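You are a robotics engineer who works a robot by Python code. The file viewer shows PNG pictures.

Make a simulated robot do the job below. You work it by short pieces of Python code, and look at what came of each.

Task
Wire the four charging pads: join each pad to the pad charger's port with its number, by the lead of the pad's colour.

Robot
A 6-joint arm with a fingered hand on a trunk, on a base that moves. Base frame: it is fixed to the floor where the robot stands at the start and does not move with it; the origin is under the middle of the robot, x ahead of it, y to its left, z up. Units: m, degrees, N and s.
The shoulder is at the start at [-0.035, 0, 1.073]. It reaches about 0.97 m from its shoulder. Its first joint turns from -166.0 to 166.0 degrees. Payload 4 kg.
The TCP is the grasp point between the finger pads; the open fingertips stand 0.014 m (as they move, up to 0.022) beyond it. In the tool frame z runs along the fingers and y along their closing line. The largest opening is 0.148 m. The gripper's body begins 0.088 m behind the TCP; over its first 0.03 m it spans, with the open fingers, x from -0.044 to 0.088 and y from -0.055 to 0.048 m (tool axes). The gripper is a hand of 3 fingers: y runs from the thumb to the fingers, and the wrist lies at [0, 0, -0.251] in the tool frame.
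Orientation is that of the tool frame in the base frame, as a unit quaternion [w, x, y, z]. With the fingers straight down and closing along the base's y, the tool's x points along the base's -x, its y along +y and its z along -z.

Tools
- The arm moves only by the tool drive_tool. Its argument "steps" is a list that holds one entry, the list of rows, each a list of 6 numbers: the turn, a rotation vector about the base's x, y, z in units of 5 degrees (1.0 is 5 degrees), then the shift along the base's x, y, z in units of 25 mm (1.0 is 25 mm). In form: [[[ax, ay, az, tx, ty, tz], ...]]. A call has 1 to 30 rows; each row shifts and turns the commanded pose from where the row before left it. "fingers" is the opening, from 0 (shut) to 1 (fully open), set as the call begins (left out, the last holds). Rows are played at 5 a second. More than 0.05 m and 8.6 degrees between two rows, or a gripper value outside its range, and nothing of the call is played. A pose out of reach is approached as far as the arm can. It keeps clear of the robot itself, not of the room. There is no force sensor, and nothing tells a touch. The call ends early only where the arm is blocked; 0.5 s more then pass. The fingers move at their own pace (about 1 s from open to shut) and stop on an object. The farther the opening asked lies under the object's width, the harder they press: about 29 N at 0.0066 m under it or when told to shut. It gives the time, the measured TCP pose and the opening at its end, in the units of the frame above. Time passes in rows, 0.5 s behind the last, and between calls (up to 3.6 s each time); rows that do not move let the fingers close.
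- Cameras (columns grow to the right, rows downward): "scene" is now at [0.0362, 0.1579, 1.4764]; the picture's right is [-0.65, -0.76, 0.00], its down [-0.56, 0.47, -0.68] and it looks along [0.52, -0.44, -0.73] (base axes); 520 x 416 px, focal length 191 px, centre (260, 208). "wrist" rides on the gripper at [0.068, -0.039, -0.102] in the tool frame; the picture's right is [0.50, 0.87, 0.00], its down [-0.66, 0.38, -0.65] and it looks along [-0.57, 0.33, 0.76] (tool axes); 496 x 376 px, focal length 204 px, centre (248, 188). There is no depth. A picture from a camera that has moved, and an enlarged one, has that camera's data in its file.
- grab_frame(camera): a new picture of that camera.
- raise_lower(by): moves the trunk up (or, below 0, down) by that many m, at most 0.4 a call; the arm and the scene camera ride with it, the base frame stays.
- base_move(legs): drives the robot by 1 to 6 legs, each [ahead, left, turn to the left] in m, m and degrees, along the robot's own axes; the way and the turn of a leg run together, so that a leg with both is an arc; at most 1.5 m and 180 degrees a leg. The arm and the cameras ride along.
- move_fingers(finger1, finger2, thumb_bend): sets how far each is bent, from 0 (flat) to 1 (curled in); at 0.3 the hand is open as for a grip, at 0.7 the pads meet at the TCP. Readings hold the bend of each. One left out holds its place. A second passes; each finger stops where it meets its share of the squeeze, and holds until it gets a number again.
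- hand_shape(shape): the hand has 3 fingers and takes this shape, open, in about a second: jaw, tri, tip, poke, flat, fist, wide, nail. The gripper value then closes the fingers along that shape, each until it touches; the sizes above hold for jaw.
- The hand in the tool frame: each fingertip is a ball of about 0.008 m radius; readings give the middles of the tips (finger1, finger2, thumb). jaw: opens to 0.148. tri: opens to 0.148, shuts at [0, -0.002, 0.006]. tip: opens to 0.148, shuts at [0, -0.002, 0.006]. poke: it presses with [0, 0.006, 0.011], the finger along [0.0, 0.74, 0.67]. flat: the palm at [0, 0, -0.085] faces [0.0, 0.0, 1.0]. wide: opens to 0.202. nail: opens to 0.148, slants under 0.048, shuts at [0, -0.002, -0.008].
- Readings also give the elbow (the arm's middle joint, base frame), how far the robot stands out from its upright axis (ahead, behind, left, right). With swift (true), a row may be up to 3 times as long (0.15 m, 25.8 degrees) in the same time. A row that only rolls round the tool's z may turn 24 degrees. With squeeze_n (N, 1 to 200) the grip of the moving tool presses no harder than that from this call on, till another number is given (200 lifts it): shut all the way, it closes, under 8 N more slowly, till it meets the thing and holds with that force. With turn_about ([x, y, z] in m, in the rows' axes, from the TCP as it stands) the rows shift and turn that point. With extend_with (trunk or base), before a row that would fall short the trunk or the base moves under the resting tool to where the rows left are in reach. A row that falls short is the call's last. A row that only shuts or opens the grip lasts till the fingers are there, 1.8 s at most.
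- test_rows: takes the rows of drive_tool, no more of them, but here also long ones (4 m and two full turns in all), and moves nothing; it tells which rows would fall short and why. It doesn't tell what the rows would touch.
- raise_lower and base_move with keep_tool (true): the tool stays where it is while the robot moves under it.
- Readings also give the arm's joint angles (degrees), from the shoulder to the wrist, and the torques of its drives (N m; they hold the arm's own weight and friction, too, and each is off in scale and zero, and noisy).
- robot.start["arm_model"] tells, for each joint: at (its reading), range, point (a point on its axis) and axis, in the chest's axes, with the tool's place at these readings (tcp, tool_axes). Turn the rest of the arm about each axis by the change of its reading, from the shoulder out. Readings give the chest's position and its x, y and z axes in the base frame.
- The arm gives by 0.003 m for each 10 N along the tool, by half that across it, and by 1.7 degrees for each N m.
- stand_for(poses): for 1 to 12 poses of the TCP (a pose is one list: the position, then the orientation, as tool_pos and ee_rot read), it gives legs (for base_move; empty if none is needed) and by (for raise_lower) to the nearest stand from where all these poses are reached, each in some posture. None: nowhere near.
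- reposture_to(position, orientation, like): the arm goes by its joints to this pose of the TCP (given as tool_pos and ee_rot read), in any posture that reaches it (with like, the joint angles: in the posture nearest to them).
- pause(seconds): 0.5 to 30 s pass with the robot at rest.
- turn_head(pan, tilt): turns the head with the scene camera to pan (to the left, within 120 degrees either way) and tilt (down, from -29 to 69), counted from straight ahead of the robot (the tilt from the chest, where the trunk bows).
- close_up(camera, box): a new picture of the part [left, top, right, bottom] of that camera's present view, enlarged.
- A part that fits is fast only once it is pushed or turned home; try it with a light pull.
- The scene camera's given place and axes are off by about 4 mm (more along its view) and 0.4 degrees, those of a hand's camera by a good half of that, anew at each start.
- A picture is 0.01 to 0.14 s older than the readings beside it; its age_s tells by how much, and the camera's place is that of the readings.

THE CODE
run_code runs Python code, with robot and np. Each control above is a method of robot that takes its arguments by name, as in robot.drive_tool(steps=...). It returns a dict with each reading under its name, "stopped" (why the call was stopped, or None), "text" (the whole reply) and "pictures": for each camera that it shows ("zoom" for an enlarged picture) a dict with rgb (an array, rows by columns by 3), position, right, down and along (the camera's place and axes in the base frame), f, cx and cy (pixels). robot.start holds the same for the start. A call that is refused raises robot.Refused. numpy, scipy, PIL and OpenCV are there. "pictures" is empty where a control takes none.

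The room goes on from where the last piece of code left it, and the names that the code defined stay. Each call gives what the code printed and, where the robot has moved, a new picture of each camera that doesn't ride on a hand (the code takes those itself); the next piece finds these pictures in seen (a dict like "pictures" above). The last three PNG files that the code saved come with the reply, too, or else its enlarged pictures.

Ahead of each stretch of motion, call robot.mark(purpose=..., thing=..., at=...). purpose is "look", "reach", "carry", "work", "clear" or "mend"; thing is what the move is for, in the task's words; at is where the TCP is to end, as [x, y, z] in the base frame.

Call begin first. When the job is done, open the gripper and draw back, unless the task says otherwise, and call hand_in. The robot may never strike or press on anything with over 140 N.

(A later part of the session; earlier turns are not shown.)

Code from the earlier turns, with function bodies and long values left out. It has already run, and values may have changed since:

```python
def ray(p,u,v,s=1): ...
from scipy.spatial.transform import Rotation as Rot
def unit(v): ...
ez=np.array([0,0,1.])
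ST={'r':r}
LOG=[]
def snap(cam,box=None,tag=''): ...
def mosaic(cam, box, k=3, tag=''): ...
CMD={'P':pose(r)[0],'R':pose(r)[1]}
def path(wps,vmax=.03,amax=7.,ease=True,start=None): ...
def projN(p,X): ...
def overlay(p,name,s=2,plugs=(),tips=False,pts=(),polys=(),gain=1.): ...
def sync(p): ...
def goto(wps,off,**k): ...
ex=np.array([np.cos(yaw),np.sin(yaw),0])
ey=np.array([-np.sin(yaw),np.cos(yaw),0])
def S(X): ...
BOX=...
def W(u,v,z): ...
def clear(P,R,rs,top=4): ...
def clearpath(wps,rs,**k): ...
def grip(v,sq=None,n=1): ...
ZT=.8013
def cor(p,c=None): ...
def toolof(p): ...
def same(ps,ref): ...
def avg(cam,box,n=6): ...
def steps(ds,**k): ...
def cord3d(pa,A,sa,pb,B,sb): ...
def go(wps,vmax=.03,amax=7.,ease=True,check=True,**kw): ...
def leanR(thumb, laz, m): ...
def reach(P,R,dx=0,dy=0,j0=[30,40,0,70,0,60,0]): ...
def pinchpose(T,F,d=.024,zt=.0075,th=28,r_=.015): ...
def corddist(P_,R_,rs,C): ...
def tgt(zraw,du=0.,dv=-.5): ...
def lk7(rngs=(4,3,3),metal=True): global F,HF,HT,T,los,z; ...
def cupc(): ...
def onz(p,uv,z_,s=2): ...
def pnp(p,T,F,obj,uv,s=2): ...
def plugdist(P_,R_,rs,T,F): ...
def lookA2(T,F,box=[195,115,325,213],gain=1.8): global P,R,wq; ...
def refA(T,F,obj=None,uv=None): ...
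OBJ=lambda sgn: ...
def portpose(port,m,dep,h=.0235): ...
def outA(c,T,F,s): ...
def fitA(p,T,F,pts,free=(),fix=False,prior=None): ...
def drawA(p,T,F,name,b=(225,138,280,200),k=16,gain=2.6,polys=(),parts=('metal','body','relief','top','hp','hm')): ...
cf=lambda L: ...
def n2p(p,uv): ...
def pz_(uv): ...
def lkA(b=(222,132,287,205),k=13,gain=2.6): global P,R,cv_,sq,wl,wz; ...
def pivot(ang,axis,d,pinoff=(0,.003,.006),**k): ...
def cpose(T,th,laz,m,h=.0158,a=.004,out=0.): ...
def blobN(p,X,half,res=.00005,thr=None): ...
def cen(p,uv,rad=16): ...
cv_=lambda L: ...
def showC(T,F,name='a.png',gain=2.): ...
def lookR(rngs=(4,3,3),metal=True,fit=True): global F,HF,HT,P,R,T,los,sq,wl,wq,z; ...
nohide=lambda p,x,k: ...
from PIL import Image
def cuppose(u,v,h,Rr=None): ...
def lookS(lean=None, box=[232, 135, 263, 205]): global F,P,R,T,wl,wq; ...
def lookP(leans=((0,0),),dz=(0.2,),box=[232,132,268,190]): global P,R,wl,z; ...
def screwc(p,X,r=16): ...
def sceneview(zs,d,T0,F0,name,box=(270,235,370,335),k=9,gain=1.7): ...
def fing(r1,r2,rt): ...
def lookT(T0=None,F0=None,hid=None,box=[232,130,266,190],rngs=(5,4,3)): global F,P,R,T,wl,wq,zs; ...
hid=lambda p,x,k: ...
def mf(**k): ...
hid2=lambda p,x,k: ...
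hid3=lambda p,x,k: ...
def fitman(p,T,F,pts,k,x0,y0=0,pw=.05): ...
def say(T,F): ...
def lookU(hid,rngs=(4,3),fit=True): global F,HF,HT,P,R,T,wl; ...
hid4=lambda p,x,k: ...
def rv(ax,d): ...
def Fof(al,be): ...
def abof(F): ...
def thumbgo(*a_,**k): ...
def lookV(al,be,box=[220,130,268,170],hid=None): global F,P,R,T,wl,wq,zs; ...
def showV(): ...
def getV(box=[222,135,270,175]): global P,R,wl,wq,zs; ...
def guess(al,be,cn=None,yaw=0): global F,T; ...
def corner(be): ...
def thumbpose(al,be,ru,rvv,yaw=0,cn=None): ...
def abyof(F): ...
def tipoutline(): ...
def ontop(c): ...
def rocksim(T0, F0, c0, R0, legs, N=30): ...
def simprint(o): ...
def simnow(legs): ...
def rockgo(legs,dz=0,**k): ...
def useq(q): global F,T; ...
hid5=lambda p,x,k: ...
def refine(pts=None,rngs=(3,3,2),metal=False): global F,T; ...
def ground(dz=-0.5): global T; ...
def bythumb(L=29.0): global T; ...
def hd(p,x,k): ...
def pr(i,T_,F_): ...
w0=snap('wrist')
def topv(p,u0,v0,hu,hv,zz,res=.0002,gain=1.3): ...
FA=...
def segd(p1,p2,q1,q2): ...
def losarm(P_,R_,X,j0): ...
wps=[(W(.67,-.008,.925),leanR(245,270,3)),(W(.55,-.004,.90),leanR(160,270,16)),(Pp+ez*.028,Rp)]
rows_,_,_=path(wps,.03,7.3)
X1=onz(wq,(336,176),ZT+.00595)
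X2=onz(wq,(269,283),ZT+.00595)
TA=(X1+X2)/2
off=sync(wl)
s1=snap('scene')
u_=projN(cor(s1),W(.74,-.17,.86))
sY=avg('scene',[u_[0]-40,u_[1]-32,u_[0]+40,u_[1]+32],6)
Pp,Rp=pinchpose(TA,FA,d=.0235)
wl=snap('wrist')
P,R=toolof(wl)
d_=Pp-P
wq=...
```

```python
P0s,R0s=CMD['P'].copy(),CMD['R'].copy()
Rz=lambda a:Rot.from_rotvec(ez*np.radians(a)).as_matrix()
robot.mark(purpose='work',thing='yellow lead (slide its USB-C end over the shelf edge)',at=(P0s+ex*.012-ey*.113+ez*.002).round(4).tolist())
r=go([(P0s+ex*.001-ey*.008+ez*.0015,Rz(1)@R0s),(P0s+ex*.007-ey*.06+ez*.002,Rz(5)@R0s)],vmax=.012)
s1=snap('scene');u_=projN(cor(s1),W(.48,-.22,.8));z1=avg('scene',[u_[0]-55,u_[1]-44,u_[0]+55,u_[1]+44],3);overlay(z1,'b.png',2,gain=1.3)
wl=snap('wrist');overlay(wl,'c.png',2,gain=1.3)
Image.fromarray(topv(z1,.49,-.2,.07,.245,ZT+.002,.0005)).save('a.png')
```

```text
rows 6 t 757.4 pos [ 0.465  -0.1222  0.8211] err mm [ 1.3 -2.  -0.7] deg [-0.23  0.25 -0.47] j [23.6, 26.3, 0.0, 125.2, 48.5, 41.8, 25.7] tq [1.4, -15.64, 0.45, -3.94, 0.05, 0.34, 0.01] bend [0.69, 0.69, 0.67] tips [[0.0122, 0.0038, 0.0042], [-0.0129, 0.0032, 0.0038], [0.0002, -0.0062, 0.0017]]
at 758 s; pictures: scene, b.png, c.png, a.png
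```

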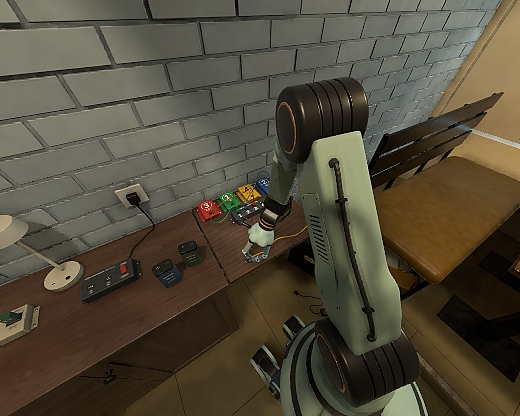

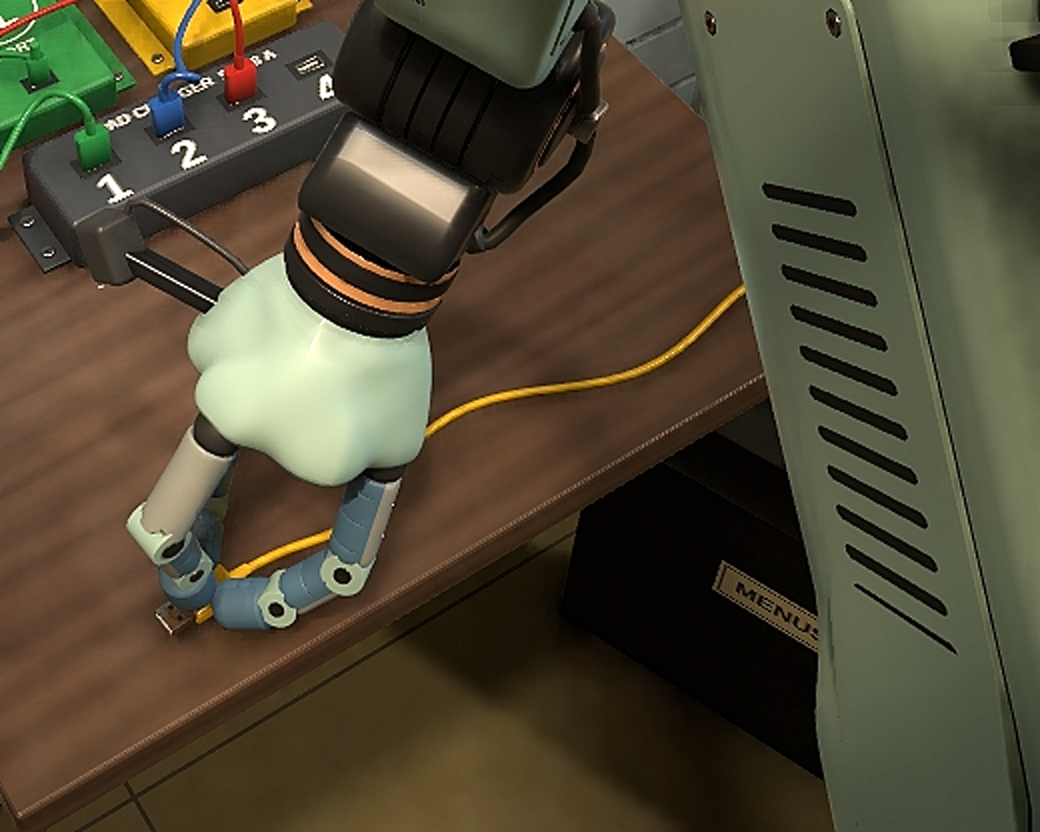

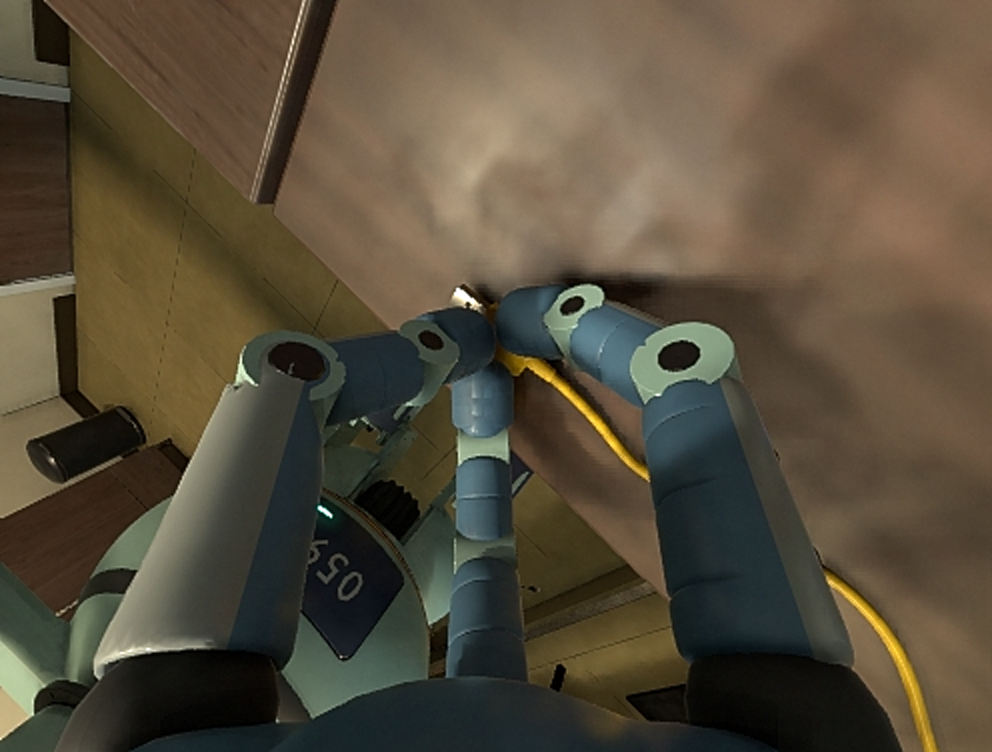

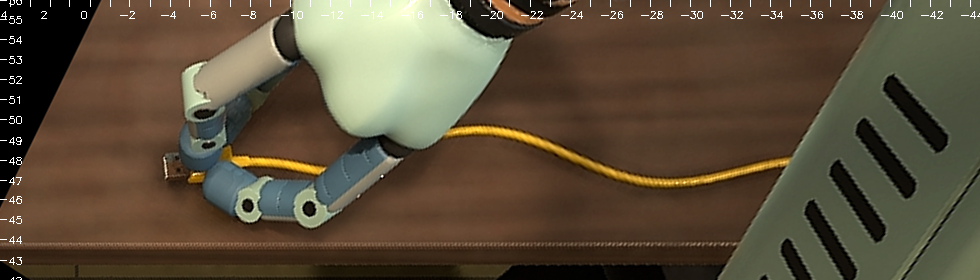

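```python
r=go([(P0s+ex*.012-ey*.114+ez*.001,Rz(5)@R0s)],vmax=.012)
s1=snap('scene');u_=projN(cor(s1),W(.50,-.27,.8));z1=avg('scene',[u_[0]-55,u_[1]-44,u_[0]+55,u_[1]+44],3);overlay(z1,'b.png',2,gain=1.3)
Image.fromarray(topv(z1,.49,-.25,.07,.245,ZT+.002,.0005)).save('a.png')
u_=projN(cor(s1),W(.74,-.23,.87));sY=avg('scene',[u_[0]-45,u_[1]-36,u_[0]+45,u_[1]+36],6);overlay(sY,'c.png',2,gain=1.5)
```

```text
rows 5 t 761.5 pos [ 0.4628 -0.177   0.8203] err mm [ 1.4 -2.6 -0.5] deg [-0.23  0.22 -0.36] j [30.6, 28.7, 0.0, 120.7, 43.3, 45.8, 24.4] tq [2.1, -15.83, 0.33, -3.79, 0.1, 0.42, 0.01] bend [0.69, 0.69, 0.67] tips [[0.0122, 0.0038, 0.0042], [-0.0129, 0.0032, 0.0038], [0.0002, -0.0062, 0.0017]]
at 763 s; pictures: scene, b.png, a.png, c.png
```

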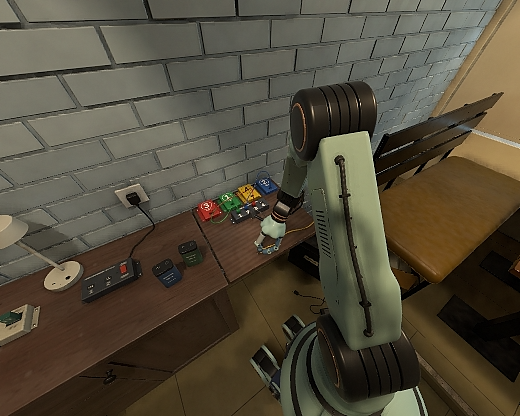

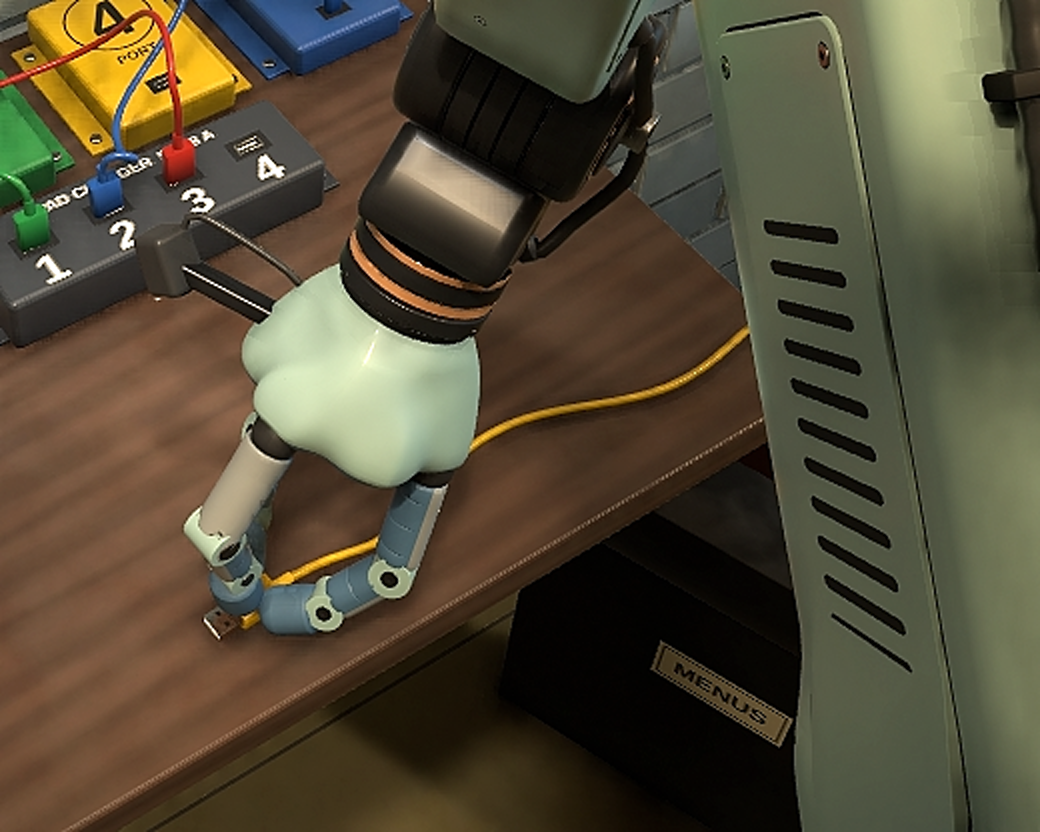

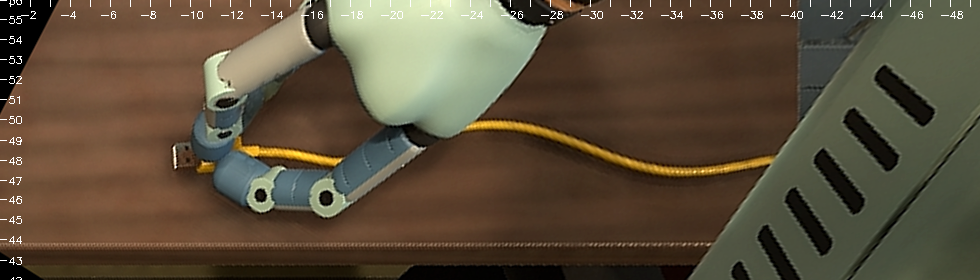

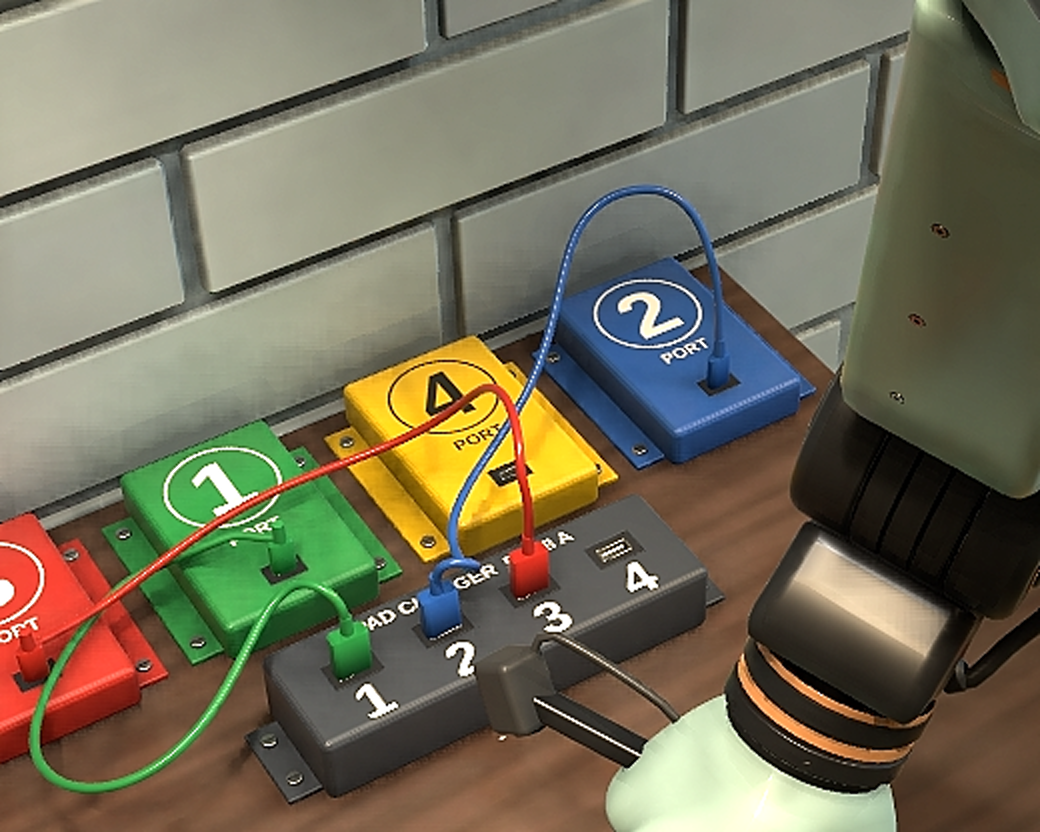

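```python
Xb=W(.76,-.24,.88)
for i in range(1250,len(LOG)):
    p=LOG[i]
    if p['cam']!='wrist': continue
    c=cor(p);q=Xb-c['position'];d=q@c['along']
    if d<=0: continue
    u=projN(c,Xb);h_,w__=p['rgb'].shape[:2]
    if 0<u[0]<w__ and 0<u[1]<h_: print(i,p['t'],round(p['f']),u.round(),S(c['position']).round(3))
```

```text
1250 591.9 204 [423. 222.] [ 0.678 -0.347  0.956]
1253 594.1 204 [356. 164.] [ 0.65  -0.363  1.058]
1269 611.2 204 [332. 330.] [ 0.505 -0.541  0.813]
1281 639.6 204 [375.  79.] [ 0.753 -0.156  0.985]
1282 639.6 1022 [1227.  294.] [ 0.753 -0.156  0.985]
1286 641.2 204 [410.  98.] [ 0.748 -0.147  0.967]
1290 642.2 204 [410. 101.] [ 0.749 -0.147  0.965]
1294 643.7 204 [415. 104.] [ 0.749 -0.147  0.962]
1299 644.6 204 [414. 103.] [ 0.749 -0.147  0.962]
1304 646.3 204 [421. 103.] [ 0.748 -0.145  0.961]
1309 647.5 204 [423. 105.] [ 0.748 -0.146  0.959]
1314 649.5 204 [439. 114.] [ 0.749 -0.169  0.966]
1317 651.9 204 [440. 111.] [ 0.748 -0.17   0.966]
1319 653.4 204 [402.  99.] [ 0.752 -0.175  0.979]
1323 656.3 204 [403.  98.] [ 0.751 -0.175  0.98 ]
1327 658.9 204 [411. 109.] [ 0.752 -0.171  0.975]
1331 660.8 204 [427. 107.] [ 0.749 -0.171  0.969]
1334 664.3 204 [426. 114.] [ 0.752 -0.171  0.966]
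1337 666.4 204 [353.  45.] [ 0.724 -0.169  1.062]
at 763 s; pictures: none, as the robot has not moved
```

```python
overlay(LOG[1337],'a.png',2,gain=1.4);overlay(LOG[1334],'b.png',2,gain=1.4);overlay(LOG[1253],'c.png',2,gain=1.4)
```

```text
at 763 s; pictures: a.png, b.png, c.png
```

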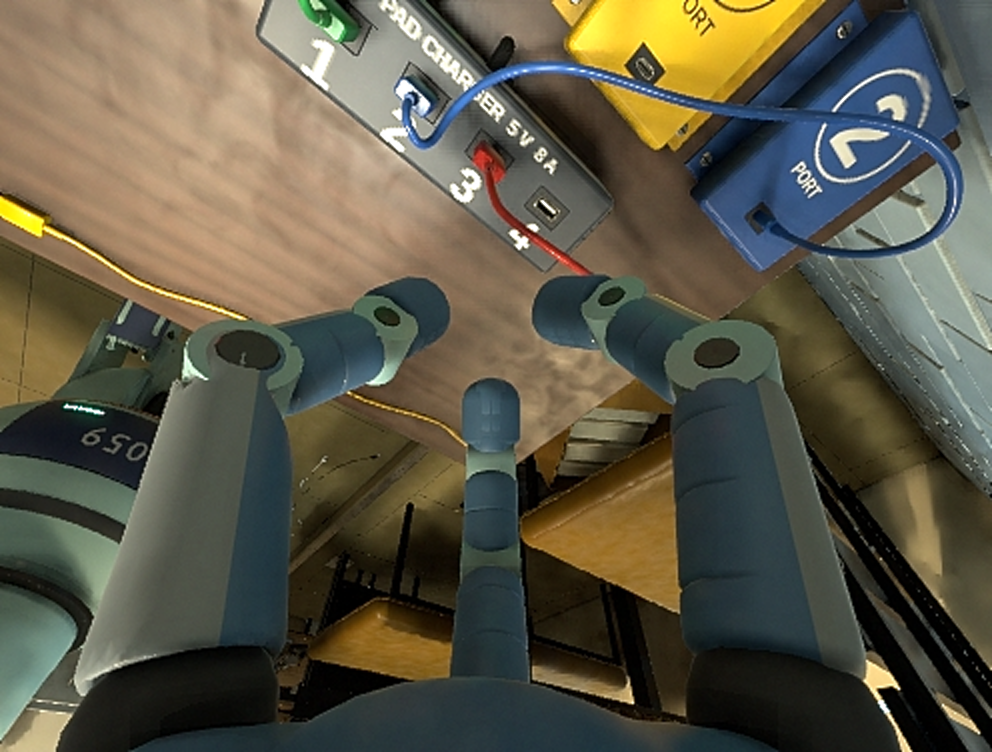

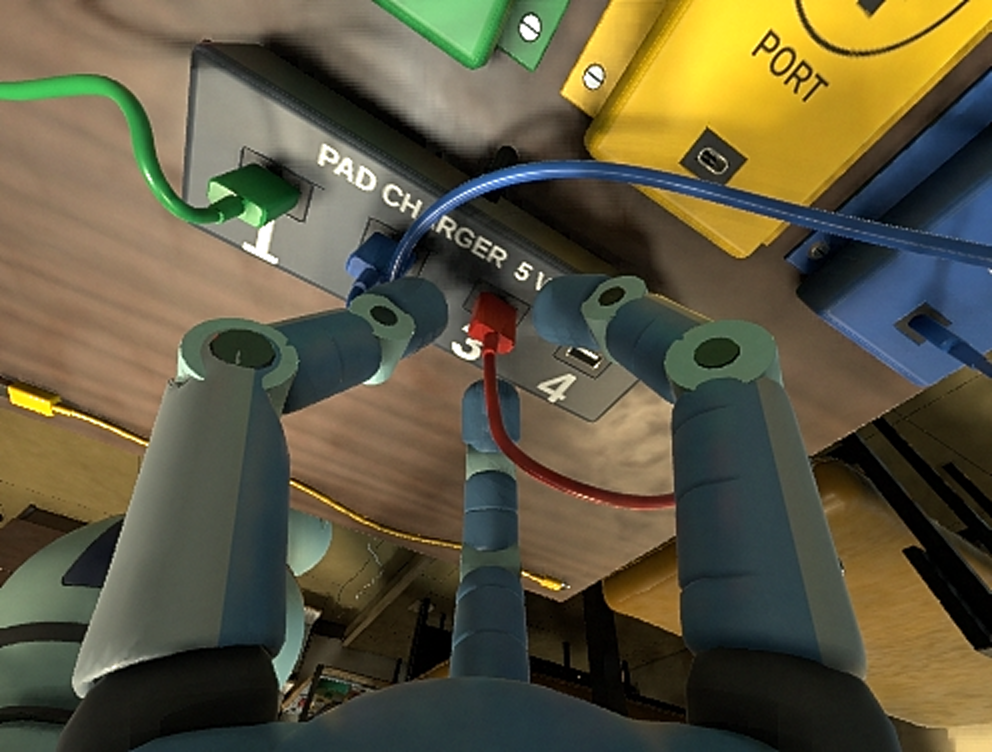

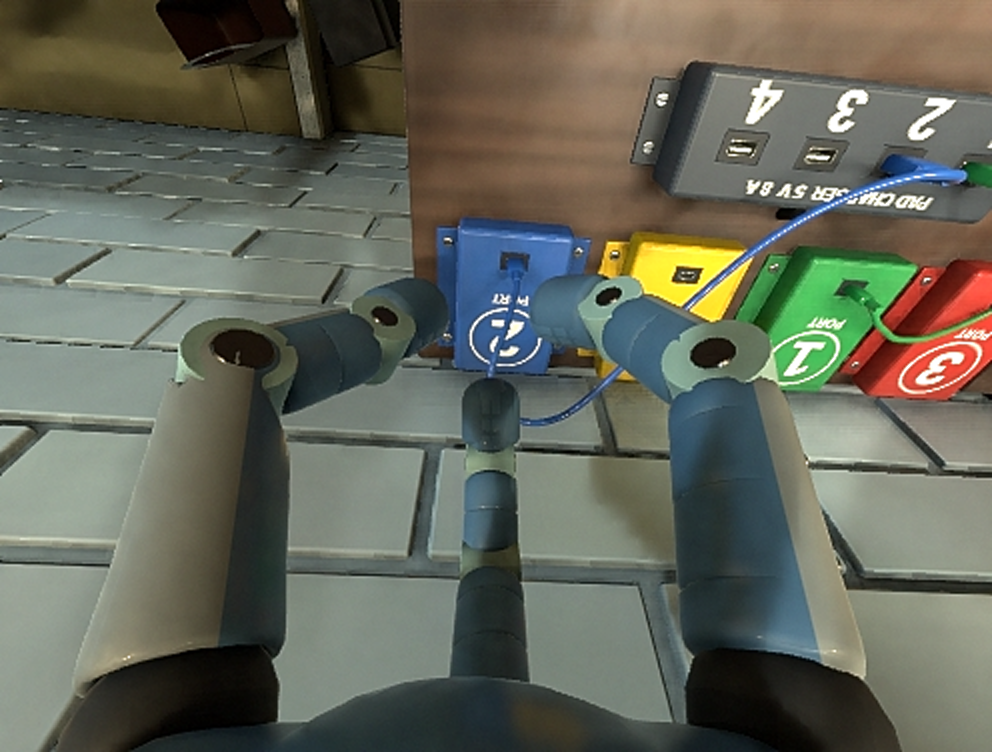

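```python
A_=[(404,112),(420,146),(445,125),(480,88),(520,70),(570,69),(620,84),(680,100),(740,110),(820,116),(880,122),(930,142),(955,180),(945,225),(900,250),(850,255),(800,245),(778,230)]
B_=[(437,590),(437,574),(452,564),(474,565),(458,558),(452,530),(460,495),(482,458),(505,428),(527,392),(546,345),(558,290),(570,245),(595,207),(630,189),(665,193),(693,212),(710,250),(717,300),(719,350)]
CB=cord3d(LOG[1337],A_,2,sY,B_,2)
for th in (150,330,90,270,30,210):
    for laz,m in ((0,0),(180,10),(270,10),(225,12)):
        P_,R_=cpose(W(.7562,-.2332,.8222),th,laz,m,h=.018);print(th,laz,m,corddist(P_,R_,[.0095]*3,CB),clear(P_,R_,[.0095]*3,1))
```

```text
(404, 112) [ 0.6809 -0.1582  0.8706] 0.03 30
(420, 146) [ 0.6754 -0.1697  0.8729] 0.04 82
(445, 125) [ 0.6911 -0.1729  0.8888] 0.04 142
(480, 88) [ 0.704  -0.1775  0.8439] 0.03 54
(520, 70) [ 0.7197 -0.188   0.8268] 0.0 95
(570, 69) [ 0.7334 -0.2011  0.8552] 0.1 161
(620, 84) [ 0.7428 -0.2196  0.8599] 0.06 190
(680, 100) [ 0.7544 -0.2408  0.8657] 0.06 223
(740, 110) [ 0.7658 -0.2578  0.8758] 0.07 249
(820, 116) [ 0.7793 -0.2732  0.8925] 0.12 277
(880, 122) [ 0.7878 -0.2838  0.9036] 0.14 300
(930, 142) [ 0.7928 -0.2965  0.912 ] 0.1 320
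(955, 180) [ 0.7915 -0.3102  0.9183] 0.05 342
(945, 225) [ 0.7884 -0.3344  0.9096] 0.31 379
(900, 250) [ 0.7765 -0.3399  0.9031] 0.01 404
(850, 255) [ 0.7504 -0.2775  0.9529] 0.08 333
(800, 245) [ 0.7581 -0.3403  0.8638] 0.05 456
(778, 230) [ 0.7582 -0.3419  0.8415] 0.11 475
150 0 0 [(np.float64(-13.3), 'lobe1'), (np.float64(-4.2), 'dj2')] [(np.float64(9.4), 'tip0', 'ypad')]
150 180 10 [(np.float64(-8.2), 'lobe1'), (np.float64(-0.9), 'dj2')] [(np.float64(8.0), 'tip2', 'ypad')]
150 270 10 [(np.float64(-18.0), 'lobe1'), (np.float64(-1.9), 'dj2')] [(np.float64(7.1), 'tip1', 'ypad')]
150 225 12 [(np.float64(-15.1), 'lobe1'), (np.float64(-1.1), 'bump')] [(np.float64(7.4), 'tip1', 'ypad')]
330 0 0 [(np.float64(-1.1), 'cam'), (np.float64(3.8), 'dj0')] [(np.float64(9.4), 'tip0', 'ypad')]
330 180 10 [(np.float64(2.1), 'dj1'), (np.float64(2.6), 'dj2')] [(np.float64(8.0), 'tip0', 'ypad')]
330 270 10 [(np.float64(-3.1), 'lobe0'), (np.float64(0.3), 'cam')] [(np.float64(9.3), 'tip0', 'ypad')]
330 225 12 [(np.float64(-5.3), 'lobe2'), (np.float64(1.0), 'mj2')] [(np.float64(8.1), 'tip0', 'ypad')]
90 0 0 [(np.float64(-7.2), 'bump'), (np.float64(-0.6), 'dj2')] [(np.float64(8.3), 'cam', 'wall')]
90 180 10 [(np.float64(-4.0), 'dj2'), (np.float64(-1.9), 'dj0')] [(np.float64(7.4), 'tip1', 'ypad')]
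90 270 10 [(np.float64(-8.8), 'bump'), (np.float64(-3.2), 'lobe1')] [(np.float64(8.2), 'tip0', 'ypad')]
90 225 12 [(np.float64(-12.1), 'lobe0'), (np.float64(-5.6), 'mj0')] [(np.float64(6.7), 'tip1', 'ypad')]
270 0 0 [(np.float64(-8.8), 'dj0'), (np.float64(-6.5), 'lobe2')] [(np.float64(9.4), 'tip0', 'ypad')]
270 180 10 [(np.float64(-7.1), 'dj0'), (np.float64(-5.6), 'lobe2')] [(np.float64(8.6), 'tip0', 'ypad')]
270 270 10 [(np.float64(-17.9), 'lobe2'), (np.float64(-7.2), 'dj0')] [(np.float64(8.1), 'tip2', 'ypad')]
270 225 12 [(np.float64(-18.6), 'lobe2'), (np.float64(-5.5), 'dj0')] [(np.float64(8.8), 'tip2', 'ypad')]
30 0 0 [(np.float64(-8.3), 'lobe0'), (np.float64(-3.5), 'dj1')] [(np.float64(7.9), 'cam', 'wall')]
30 180 10 [(np.float64(-1.5), 'lobe0'), (np.float64(-0.6), 'dj1')] [(np.float64(7.4), 'tip1', 'ypad')]
30 270 10 [(np.float64(-22.8), 'lobe0'), (np.float64(-1.9), 'cap1')] [(np.float64(7.9), 'cam', 'wall')]
30 225 12 [(np.float64(-12.1), 'lobe0'), (np.float64(0.1), 'dj1')] [(np.float64(7.8), 'tip0', 'ypad')]
210 0 0 [(np.float64(3.9), 'dj2'), (np.float64(5.1), 'cap2')] [(np.float64(9.4), 'tip0', 'ypad')]
210 180 10 [(np.float64(2.3), 'dj0'), (np.float64(3.1), 'dj1')] [(np.float64(8.6), 'tip2', 'ypad')]
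210 270 10 [(np.float64(-9.2), 'lobe2'), (np.float64(3.1), 'neck')] [(np.float64(8.2), 'tip1', 'ypad')]
210 225 12 [(np.float64(-7.3), 'lobe1'), (np.float64(-1.0), 'mj1')] [(np.float64(7.7), 'tip2', 'ypad')]
at 763 s; pictures: none, as the robot has not moved
```

```python
CB=np.array([W(*x) for x in [(.683,-.159,.866),(0.681,-0.160,0.872),(0.676,-0.170,0.873),(0.69,-0.173,0.863),(0.705,-0.178,0.857),(0.72,-0.188,0.855),(0.7334,-0.2011,0.8552),(0.7428,-0.2196,0.8599),(0.7544,-0.2408,0.8657),(0.7658,-0.2578,0.8758),(0.7793,-0.2732,0.8925),(0.7878,-0.2838,0.9036),(0.7928,-0.2965,0.912),(0.7915,-0.3102,0.9183),(0.7884,-0.3344,0.9096),(0.7765,-0.34,0.9031),(0.765,-0.341,0.885),(0.7581,-0.3403,0.8638),(0.757,-0.341,0.84)]])
BOX['rA']=([.679,-.2072,.836],[.688,-.1912,.859]);BOX['rAr']=([.680,-.2025,.859],[.687,-.196,.869]);BOX['bC']=([.752,-.347,.824],[.76,-.335,.851]);BOX['rC']=([.752,-.0235,.824],[.76,-.0115,.851])
# red cord: first guess from the scene zoom, on the vertical plane through its two plugs
n_=np.cross(W(.7563,-.0175,0)-W(.6834,-.1992,0),ez);CR_=[]
for uv in [(529,538),(524,480),(519,425),(508,398),(487,387),(460,402),(400,440),(320,469),(240,512),(160,568),(100,604),(45,642)]:
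    o,d=ray(cor(sY),*uv,2);CR_.append(o+d*((W(.6834,-.1992,0)-o)@n_)/(d@n_))
CRD=np.array(CR_);print(np.array([S(x) for x in CRD]).round(3),np.linalg.norm(np.diff(CRD,axis=0),axis=1).sum())
Rb=leanR(120,210,15)
for X in [W(.70,-.285,.93),W(.715,-.27,.87),W(.722,-.262,.846),W(.755,-.232,.846),W(.787,-.203,.846)]:
    print(S(X).round(3),corddist(X,Rb,[.009]*3,CB),corddist(X,Rb,[.009]*3,CRD),clear(X,Rb,[.009]*3,2),reach(X,Rb,j0=[25,40,0,70,0,60,30]))
```

```text
[[ 0.683 -0.2    0.864]
 [ 0.684 -0.199  0.896]
 [ 0.684 -0.198  0.924]
 [ 0.685 -0.194  0.938]
 [ 0.688 -0.187  0.944]
 [ 0.692 -0.178  0.939]
 [ 0.701 -0.156  0.924]
 [ 0.712 -0.128  0.914]
 [ 0.723 -0.099  0.898]
 [ 0.736 -0.069  0.874]
 [ 0.745 -0.045  0.859]
 [ 0.754 -0.023  0.842]] 0.2889595934752439
[ 0.7   -0.285  0.93 ] [(np.float64(67.8), 'dj0'), (np.float64(68.6), 'cap0')] [(np.float64(55.8), 'mj2'), (np.float64(56.7), 'l2')] [(np.float64(82.5), 'tip2', 'charger'), (np.float64(83.4), 'tip1', 'charger')] ([34.0, 34.0, 0.0, 79.0, 23.0, 52.0, 21.0], np.float64(0.0))
[ 0.715 -0.27   0.87 ] [(np.float64(23.2), 'dj0'), (np.float64(26.1), 'cap0')] [(np.float64(25.5), 'mj2'), (np.float64(33.9), 'l2')] [(np.float64(21.9), 'tip1', 'charger'), (np.float64(22.3), 'tip2', 'charger')] ([31.0, 40.0, 0.0, 79.0, 24.0, 46.0, 21.0], np.float64(0.0))
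[ 0.722 -0.262  0.846] [(np.float64(8.3), 'l0'), (np.float64(8.4), 'mj0')] [(np.float64(17.4), 'mj2'), (np.float64(26.4), 'pl2')] [(np.float64(4.5), 'tip1', 'charger'), (np.float64(4.9), 'tip2', 'charger')] ([30.0, 42.0, 0.0, 79.0, 24.0, 44.0, 21.0], np.float64(0.0))
[ 0.755 -0.232  0.846] [(np.float64(-10.4), 'dj2'), (np.float64(-3.0), 'cap2')] [(np.float64(15.9), 'lobe2'), (np.float64(24.1), 'pl2')] [(np.float64(8.1), 'tip1', 'ypad'), (np.float64(10.1), 'tip2', 'ypad')] ([27.0, 45.0, 0.0, 72.0, 22.0, 46.0, 28.0], np.float64(0.0))
[ 0.787 -0.203  0.846] [(np.float64(-5.2), 'mj1'), (np.float64(-1.4), 'l1')] [(np.float64(32.1), 'lobe2'), (np.float64(43.8), 'pl2')] [(np.float64(8.1), 'tip1', 'ypad'), (np.float64(10.7), 'tip2', 'ypad')] ([23.0, 48.0, 0.0, 65.0, 19.0, 48.0, 33.0], np.float64(0.0))
at 763 s; pictures: none, as the robot has not moved
```

```python
robot.mark(purpose='clear',thing='yellow lead (USB-A plug)',at=(CMD['P']+ez*.035).round(4).tolist())
P_=CMD['P'].copy();R_=CMD['R'].copy()
rows_=[[0]*6,[0]*6,[0,0,0,0,0,.2],[0,0,0,0,0,.5],[0,0,0,.2,-.1,.7]]
r=robot.drive_tool(steps=[rows_],fingers=.17);ST['r']=r;CMD['P']=P_+np.sum(rows_,0)[3:]*.025;print(r['stopped'],r['t'])
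robot.mark(purpose='reach',thing='blue lead (cord lying over the yellow pad\'s port)',at=W(.722,-.262,.847).round(4).tolist())
r=go([(W(.60,-.25,.915),leanR(112,240,18)),(W(.70,-.285,.91),Rb)],fingers=.03)
wl=mosaic('wrist',[0,0,496,376],2,'loc');overlay(wl,'a.png',1,pts=list(CB)+list(CRD),gain=1.3)
s1=snap('scene');u_=projN(cor(s1),W(.62,-.2,.85));z1=avg('scene',[u_[0]-55,u_[1]-44,u_[0]+55,u_[1]+44],3);overlay(z1,'b.png',2,gain=1.3)
```

```text
None 764.7
rows 10 t 767.2 pos [ 0.6561 -0.3776  0.9089] err mm [ 0.3 -1.9 -1.1] deg [-0.29  0.19 -0.16] j [33.7, 36.2, 0.0, 79.3, 23.0, 50.0, 21.0] tq [2.64, -21.29, 0.14, -6.61, 0.28, -0.26, -0.03] bend [0.71, 0.71, 0.69] tips [[0.006, 0.0037, 0.0039], [-0.0057, 0.0019, 0.0049], [0.0002, -0.008, 0.0054]]
at 767 s; pictures: scene, a.png, b.png
```

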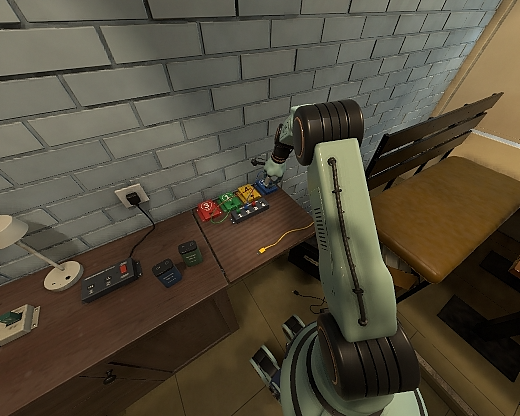

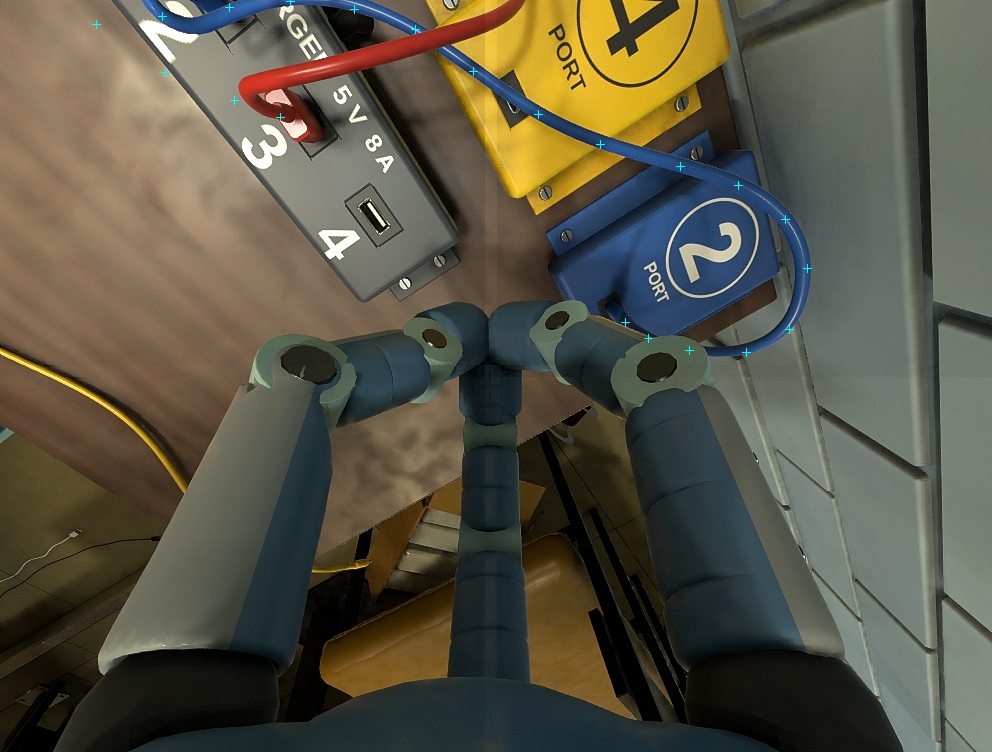

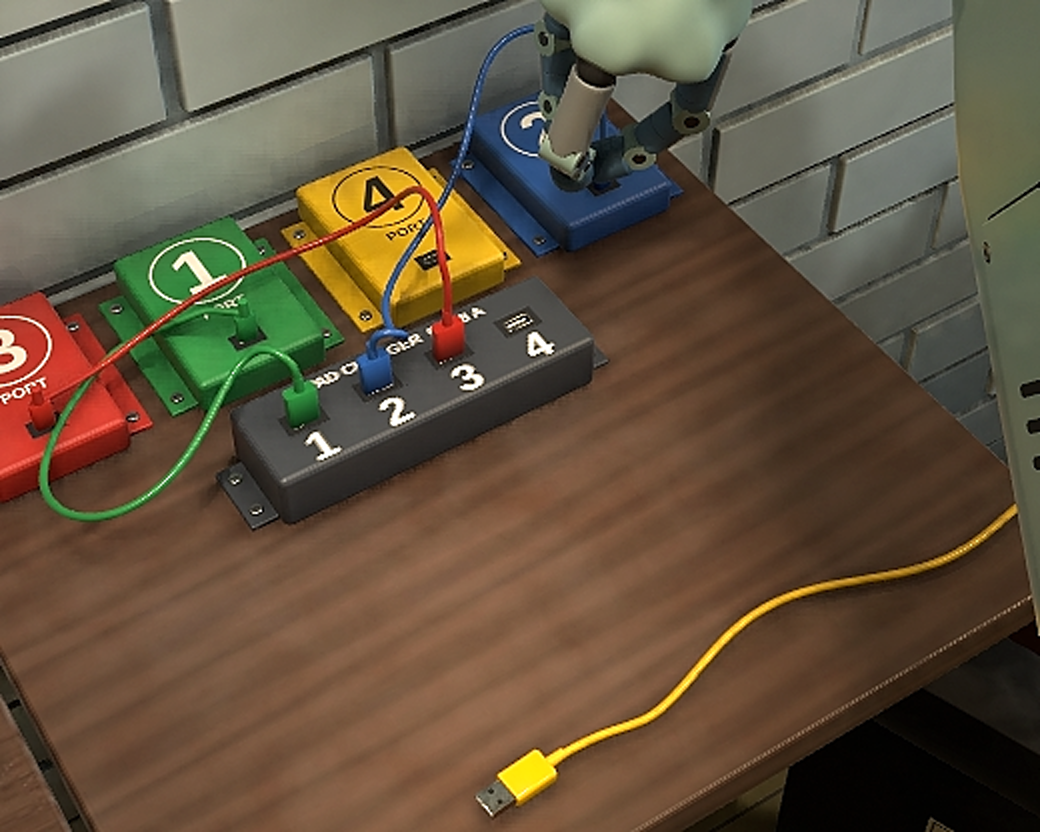

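```python
wB=wl
Xr=cord3d(wB,[(288,112),(262,103),(246,88),(290,76),(350,63),(420,46),(480,27),(515,3)],2,sY,[(529,538),(524,480),(519,425),(508,398),(487,387),(460,402),(400,440),(320,469),(240,512),(160,568),(100,604),(45,642)],2)
print()
Xb=cord3d(wB,[(330,0),(380,10),(430,38),(490,78),(550,116),(610,141),(680,163),(740,185),(785,220),(802,262),(792,310),(760,345),(715,352)],2,sY,B_[4:],2)
for i in (1357,1353): pass
print([ (i,LOG[i]['t'],LOG[i]['cam'],round(LOG[i]['f'])) for i in range(1349,1362)])
u_=projN(cor(wB),W(.485,-.45,.745))/2;print(u_)
zC=avg('wrist',[u_[0]-26,u_[1]-20,u_[0]+26,u_[1]+19.4],6);same([zC],wB);overlay(zC,'a.png',2,gain=2.2,pts=[W(.485,-.45,.755),W(.485,-.45,.732)])
```

```text
(288, 112) [ 0.6853 -0.1968  0.9304] 0.01 61
(262, 103) [ 0.6847 -0.1962  0.9322] 0.02 63
(246, 88) [ 0.6852 -0.1958  0.9341] 0.04 67
(290, 76) [ 0.6884 -0.1966  0.9334] 0.05 72
(350, 63) [ 0.6924 -0.1975  0.9316] 0.03 77
(420, 46) [ 0.6974 -0.1985  0.9292] 0.05 83
(480, 27) [ 0.7021 -0.1991  0.927 ] 0.01 89
(515, 3) [ 0.7057 -0.1987  0.9256] 0.09 95

(330, 0) [ 0.6891 -0.1852  0.9114] 0.06 78
(380, 10) [ 0.6918 -0.1867  0.9086] 0.03 78
(430, 38) [ 0.6942 -0.1905  0.9085] 0.04 84
(490, 78) [ 0.6969 -0.1958  0.909 ] 0.01 93
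(550, 116) [ 0.6999 -0.2013  0.9097] 0.03 102
(610, 141) [ 0.7036 -0.2058  0.9089] 0.02 108
(680, 163) [ 0.7085 -0.2103  0.9059] 0.06 112
(740, 185) [ 0.7128 -0.2151  0.9049] 0.02 118
(785, 220) [ 0.7152 -0.2209  0.9094] 0.03 129
(802, 262) [ 0.7147 -0.2262  0.9215] 0.01 144
(792, 310) [ 0.7126 -0.2304  0.9435] 0.02 165
(760, 345) [ 0.7103 -0.2316  0.9567] 0.01 177
(715, 352) [ 0.708  -0.2306  0.9605] 0.0 179
[(1349, 674.7, 'wrist', 204), (1350, 674.7, 'wrist', 1022), (1351, 674.7, 'wrist', 1600), (1352, 684.2, 'wrist', 204), (1353, 684.2, 'wrist', 204), (1354, 684.2, 'wrist', 1022), (1355, 684.2, 'scene', 1103), (1356, 684.2, 'wrist', 2478), (1357, 684.2, 'wrist', 1448), (1358, 685.7, 'wrist', 1448), (1359, 685.7, 'wrist', 204), (1360, 685.7, 'wrist', 1022), (1361, 685.7, 'wrist', 3166)]
[180.9179 267.7873]
at 767 s; pictures: a.png
```

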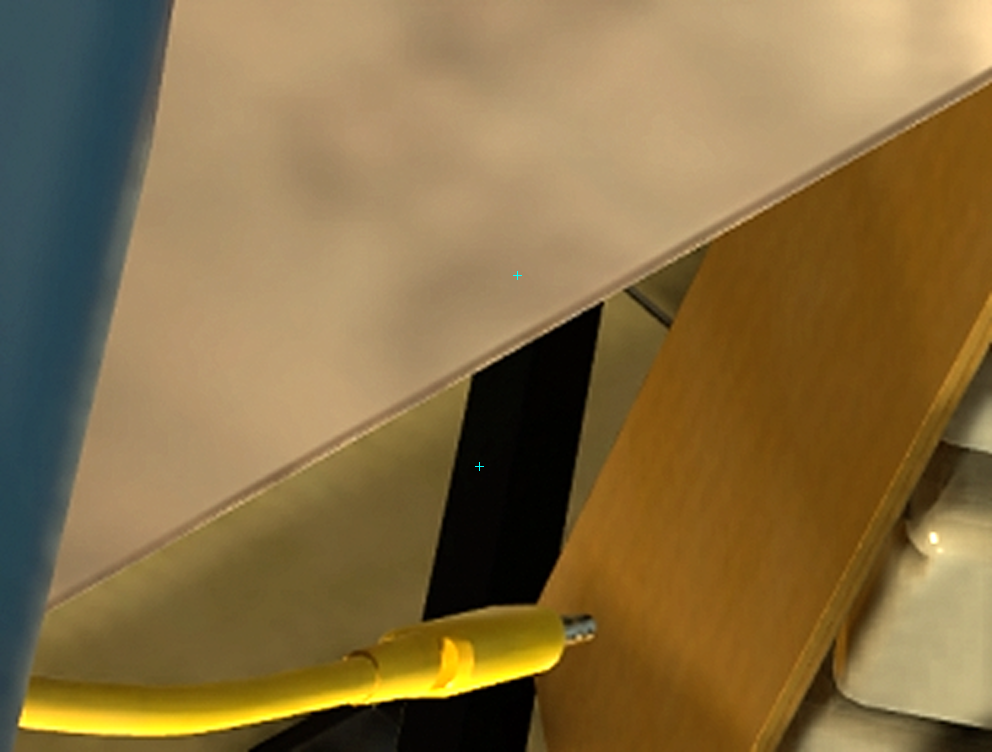

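```python
Xr=cord3d(wB,[(288,112),(262,103),(246,88),(290,76),(350,63),(420,46),(480,27),(515,3)],1,sY,[(529,538),(524,480),(519,425),(508,398),(487,387),(460,402),(400,440),(320,469),(240,512),(160,568),(100,604),(45,642)],2)
print()
Xb=cord3d(wB,[(330,0),(380,10),(430,38),(490,78),(550,116),(610,141),(680,163),(740,185),(785,220),(802,262),(792,310),(760,345),(715,352)],1,sY,B_[4:],2)
for uv in [(597,627),(563,630),(450,665),(372,677),(200,712),(30,702)]:
    o,d=ray(cor(zC),*uv,2);print(uv,[S(o+d*((W(u,0,0)-o)@ex)/(d@ex)).round(4).tolist() for u in (.475,.485)])
```

```text
(288, 112) [ 0.6883 -0.202   0.8743] 0.01 12
(262, 103) [ 0.6874 -0.2008  0.8903] 0.02 24
(246, 88) [ 0.6909 -0.202   0.9091] 0.0 42
(290, 76) [ 0.7009 -0.206   0.9131] 0.02 59
(350, 63) [ 0.7127 -0.2096  0.9097] 0.0 74
(420, 46) [ 0.7282 -0.2131  0.9013] 0.08 90
(480, 27) [ 0.7448 -0.2153  0.8886] 0.0 106
(515, 3) [ 0.7599 -0.2132  0.8709] 0.01 125

(330, 0) [ 0.7152 -0.1841  0.8592] 0.12 37
(380, 10) [ 0.7269 -0.1901  0.8472] 0.33 38
(430, 38) [ 0.7411 -0.1967  0.8085] 0.01 6
(490, 78) [ 0.7469 -0.2237  0.8573] 0.06 94
(550, 116) [ 0.7585 -0.2433  0.8614] 0.03 123
(610, 141) [ 0.7725 -0.2604  0.8655] 0.04 145
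(680, 163) [ 0.7822 -0.274   0.8868] 0.04 174
(740, 185) [ 0.7882 -0.2841  0.9034] 0.06 200
(785, 220) [ 0.792  -0.2961  0.9128] 0.05 220
(802, 262) [ 0.9976 -0.5158  0.6214] 0.07 356
(792, 310) [ 0.7833 -0.3185  0.9209] 0.04 261
(760, 345) [ 0.7843 -0.3442  0.8983] 0.02 301
(715, 352) [ 0.7446 -0.2885  0.9569] 0.04 255
(597, 627) [[0.475, -0.4784, 0.7502], [0.485, -0.4684, 0.7614]]
(563, 630) [[0.475, -0.4739, 0.7532], [0.485, -0.4641, 0.7643]]
(450, 665) [[0.475, -0.4604, 0.7652], [0.485, -0.4511, 0.7758]]
(372, 677) [[0.475, -0.4515, 0.7717], [0.485, -0.4426, 0.782]]
(200, 712) [[0.475, -0.4336, 0.7857], [0.485, -0.4254, 0.7954]]
(30, 702) [[0.475, -0.4166, 0.7946], [0.485, -0.4091, 0.804]]
at 767 s; pictures: none, as the robot has not moved
```

```python
from scipy.ndimage import map_coordinates
def cordwidth(p,uv,dirv,col):
    dirv=unit(np.array(dirv,float));nv=np.array([-dirv[1],dirv[0]]);t=np.arange(-30,30.01,.1)
    pts=np.array(uv)[None,None]+t[None,:,None]*nv+np.arange(-3,4)[:,None,None]*dirv
    im=p['rgb'].astype(float);ch=[map_coordinates(im[...,k],[pts[...,1]-.5,pts[...,0]-.5],order=1,mode='nearest').mean(0) for k in range(3)]
    sm=sum(ch)+20;m=((ch[0]-ch[1])/sm>.25) if col=='r' else ((ch[2]-ch[0])/sm>.06)
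    ii=np.where(m)[0];a,b=np.array(uv)+t[ii[0]]*nv,np.array(uv)+t[ii[-1]]*nv
    c=cor(p);o,d0=ray(c,*((a+b)/2));_,d1=ray(c,*((a+b)/2+dirv));n_=unit(np.cross(d0,d1));ang=abs(ray(c,*a)[1]@n_)+abs(ray(c,*b)[1]@n_)
    return o,d0,ang
for uv,dv,X in [((550,116),(60,30),Xb[4]),((680,163),(60,20),Xb[6]),((785,220),(30,40),Xb[8])]:
    try:
        o,d0,ang=cordwidth(wB,uv,dv,'b');print('blue dia',ang*np.linalg.norm(X-o))
    except Exception as e: print(e)
for uv,dv in [((290,76),(60,-14)),((320,69),(60,-13)),((350,63),(60,-14)),((390,54),(60,-15)),((420,46),(60,-16)),((460,34),(60,-18)),((490,23),(60,-25))]:
    o,d0,ang=cordwidth(wB,uv,dv,'r');print(uv,S(o+d0*.0035/ang).round(4),S(o+d0*.004/ang).round(4))
u_=projN(cor(s1),W(.74,-.2,.87));sZ=avg('scene',[u_[0]-25,u_[1]-20,u_[0]+25,u_[1]+20],8);overlay(sZ,'a.png',2,gain=1.5,pts=list(Xr))
overlay(w0,'b.png',2,gain=1.3)
```

```text
blue dia 0.003284891354613404
blue dia 0.014185466782594084
blue dia 0.008865210877704912
(290, 76) [ 0.7083 -0.22    0.9638] [ 0.707  -0.2179  0.9554]
(320, 69) [ 0.7058 -0.2057  0.9027] [ 0.7041 -0.2016  0.8856]
(350, 63) [ 0.7127 -0.2092  0.9082] [ 0.712  -0.2055  0.8919]
(390, 54) [ 0.7214 -0.2111  0.9041] [ 0.7219 -0.2078  0.8872]
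(420, 46) [ 0.7287 -0.2119  0.8965] [ 0.7303 -0.2086  0.8785]
(460, 34) [ 0.7396 -0.2135  0.8887] [ 0.7427 -0.2105  0.8696]
(490, 23) [ 0.751  -0.2132  0.8724] [ 0.7558 -0.2101  0.8509]
at 767 s; pictures: a.png, b.png
```

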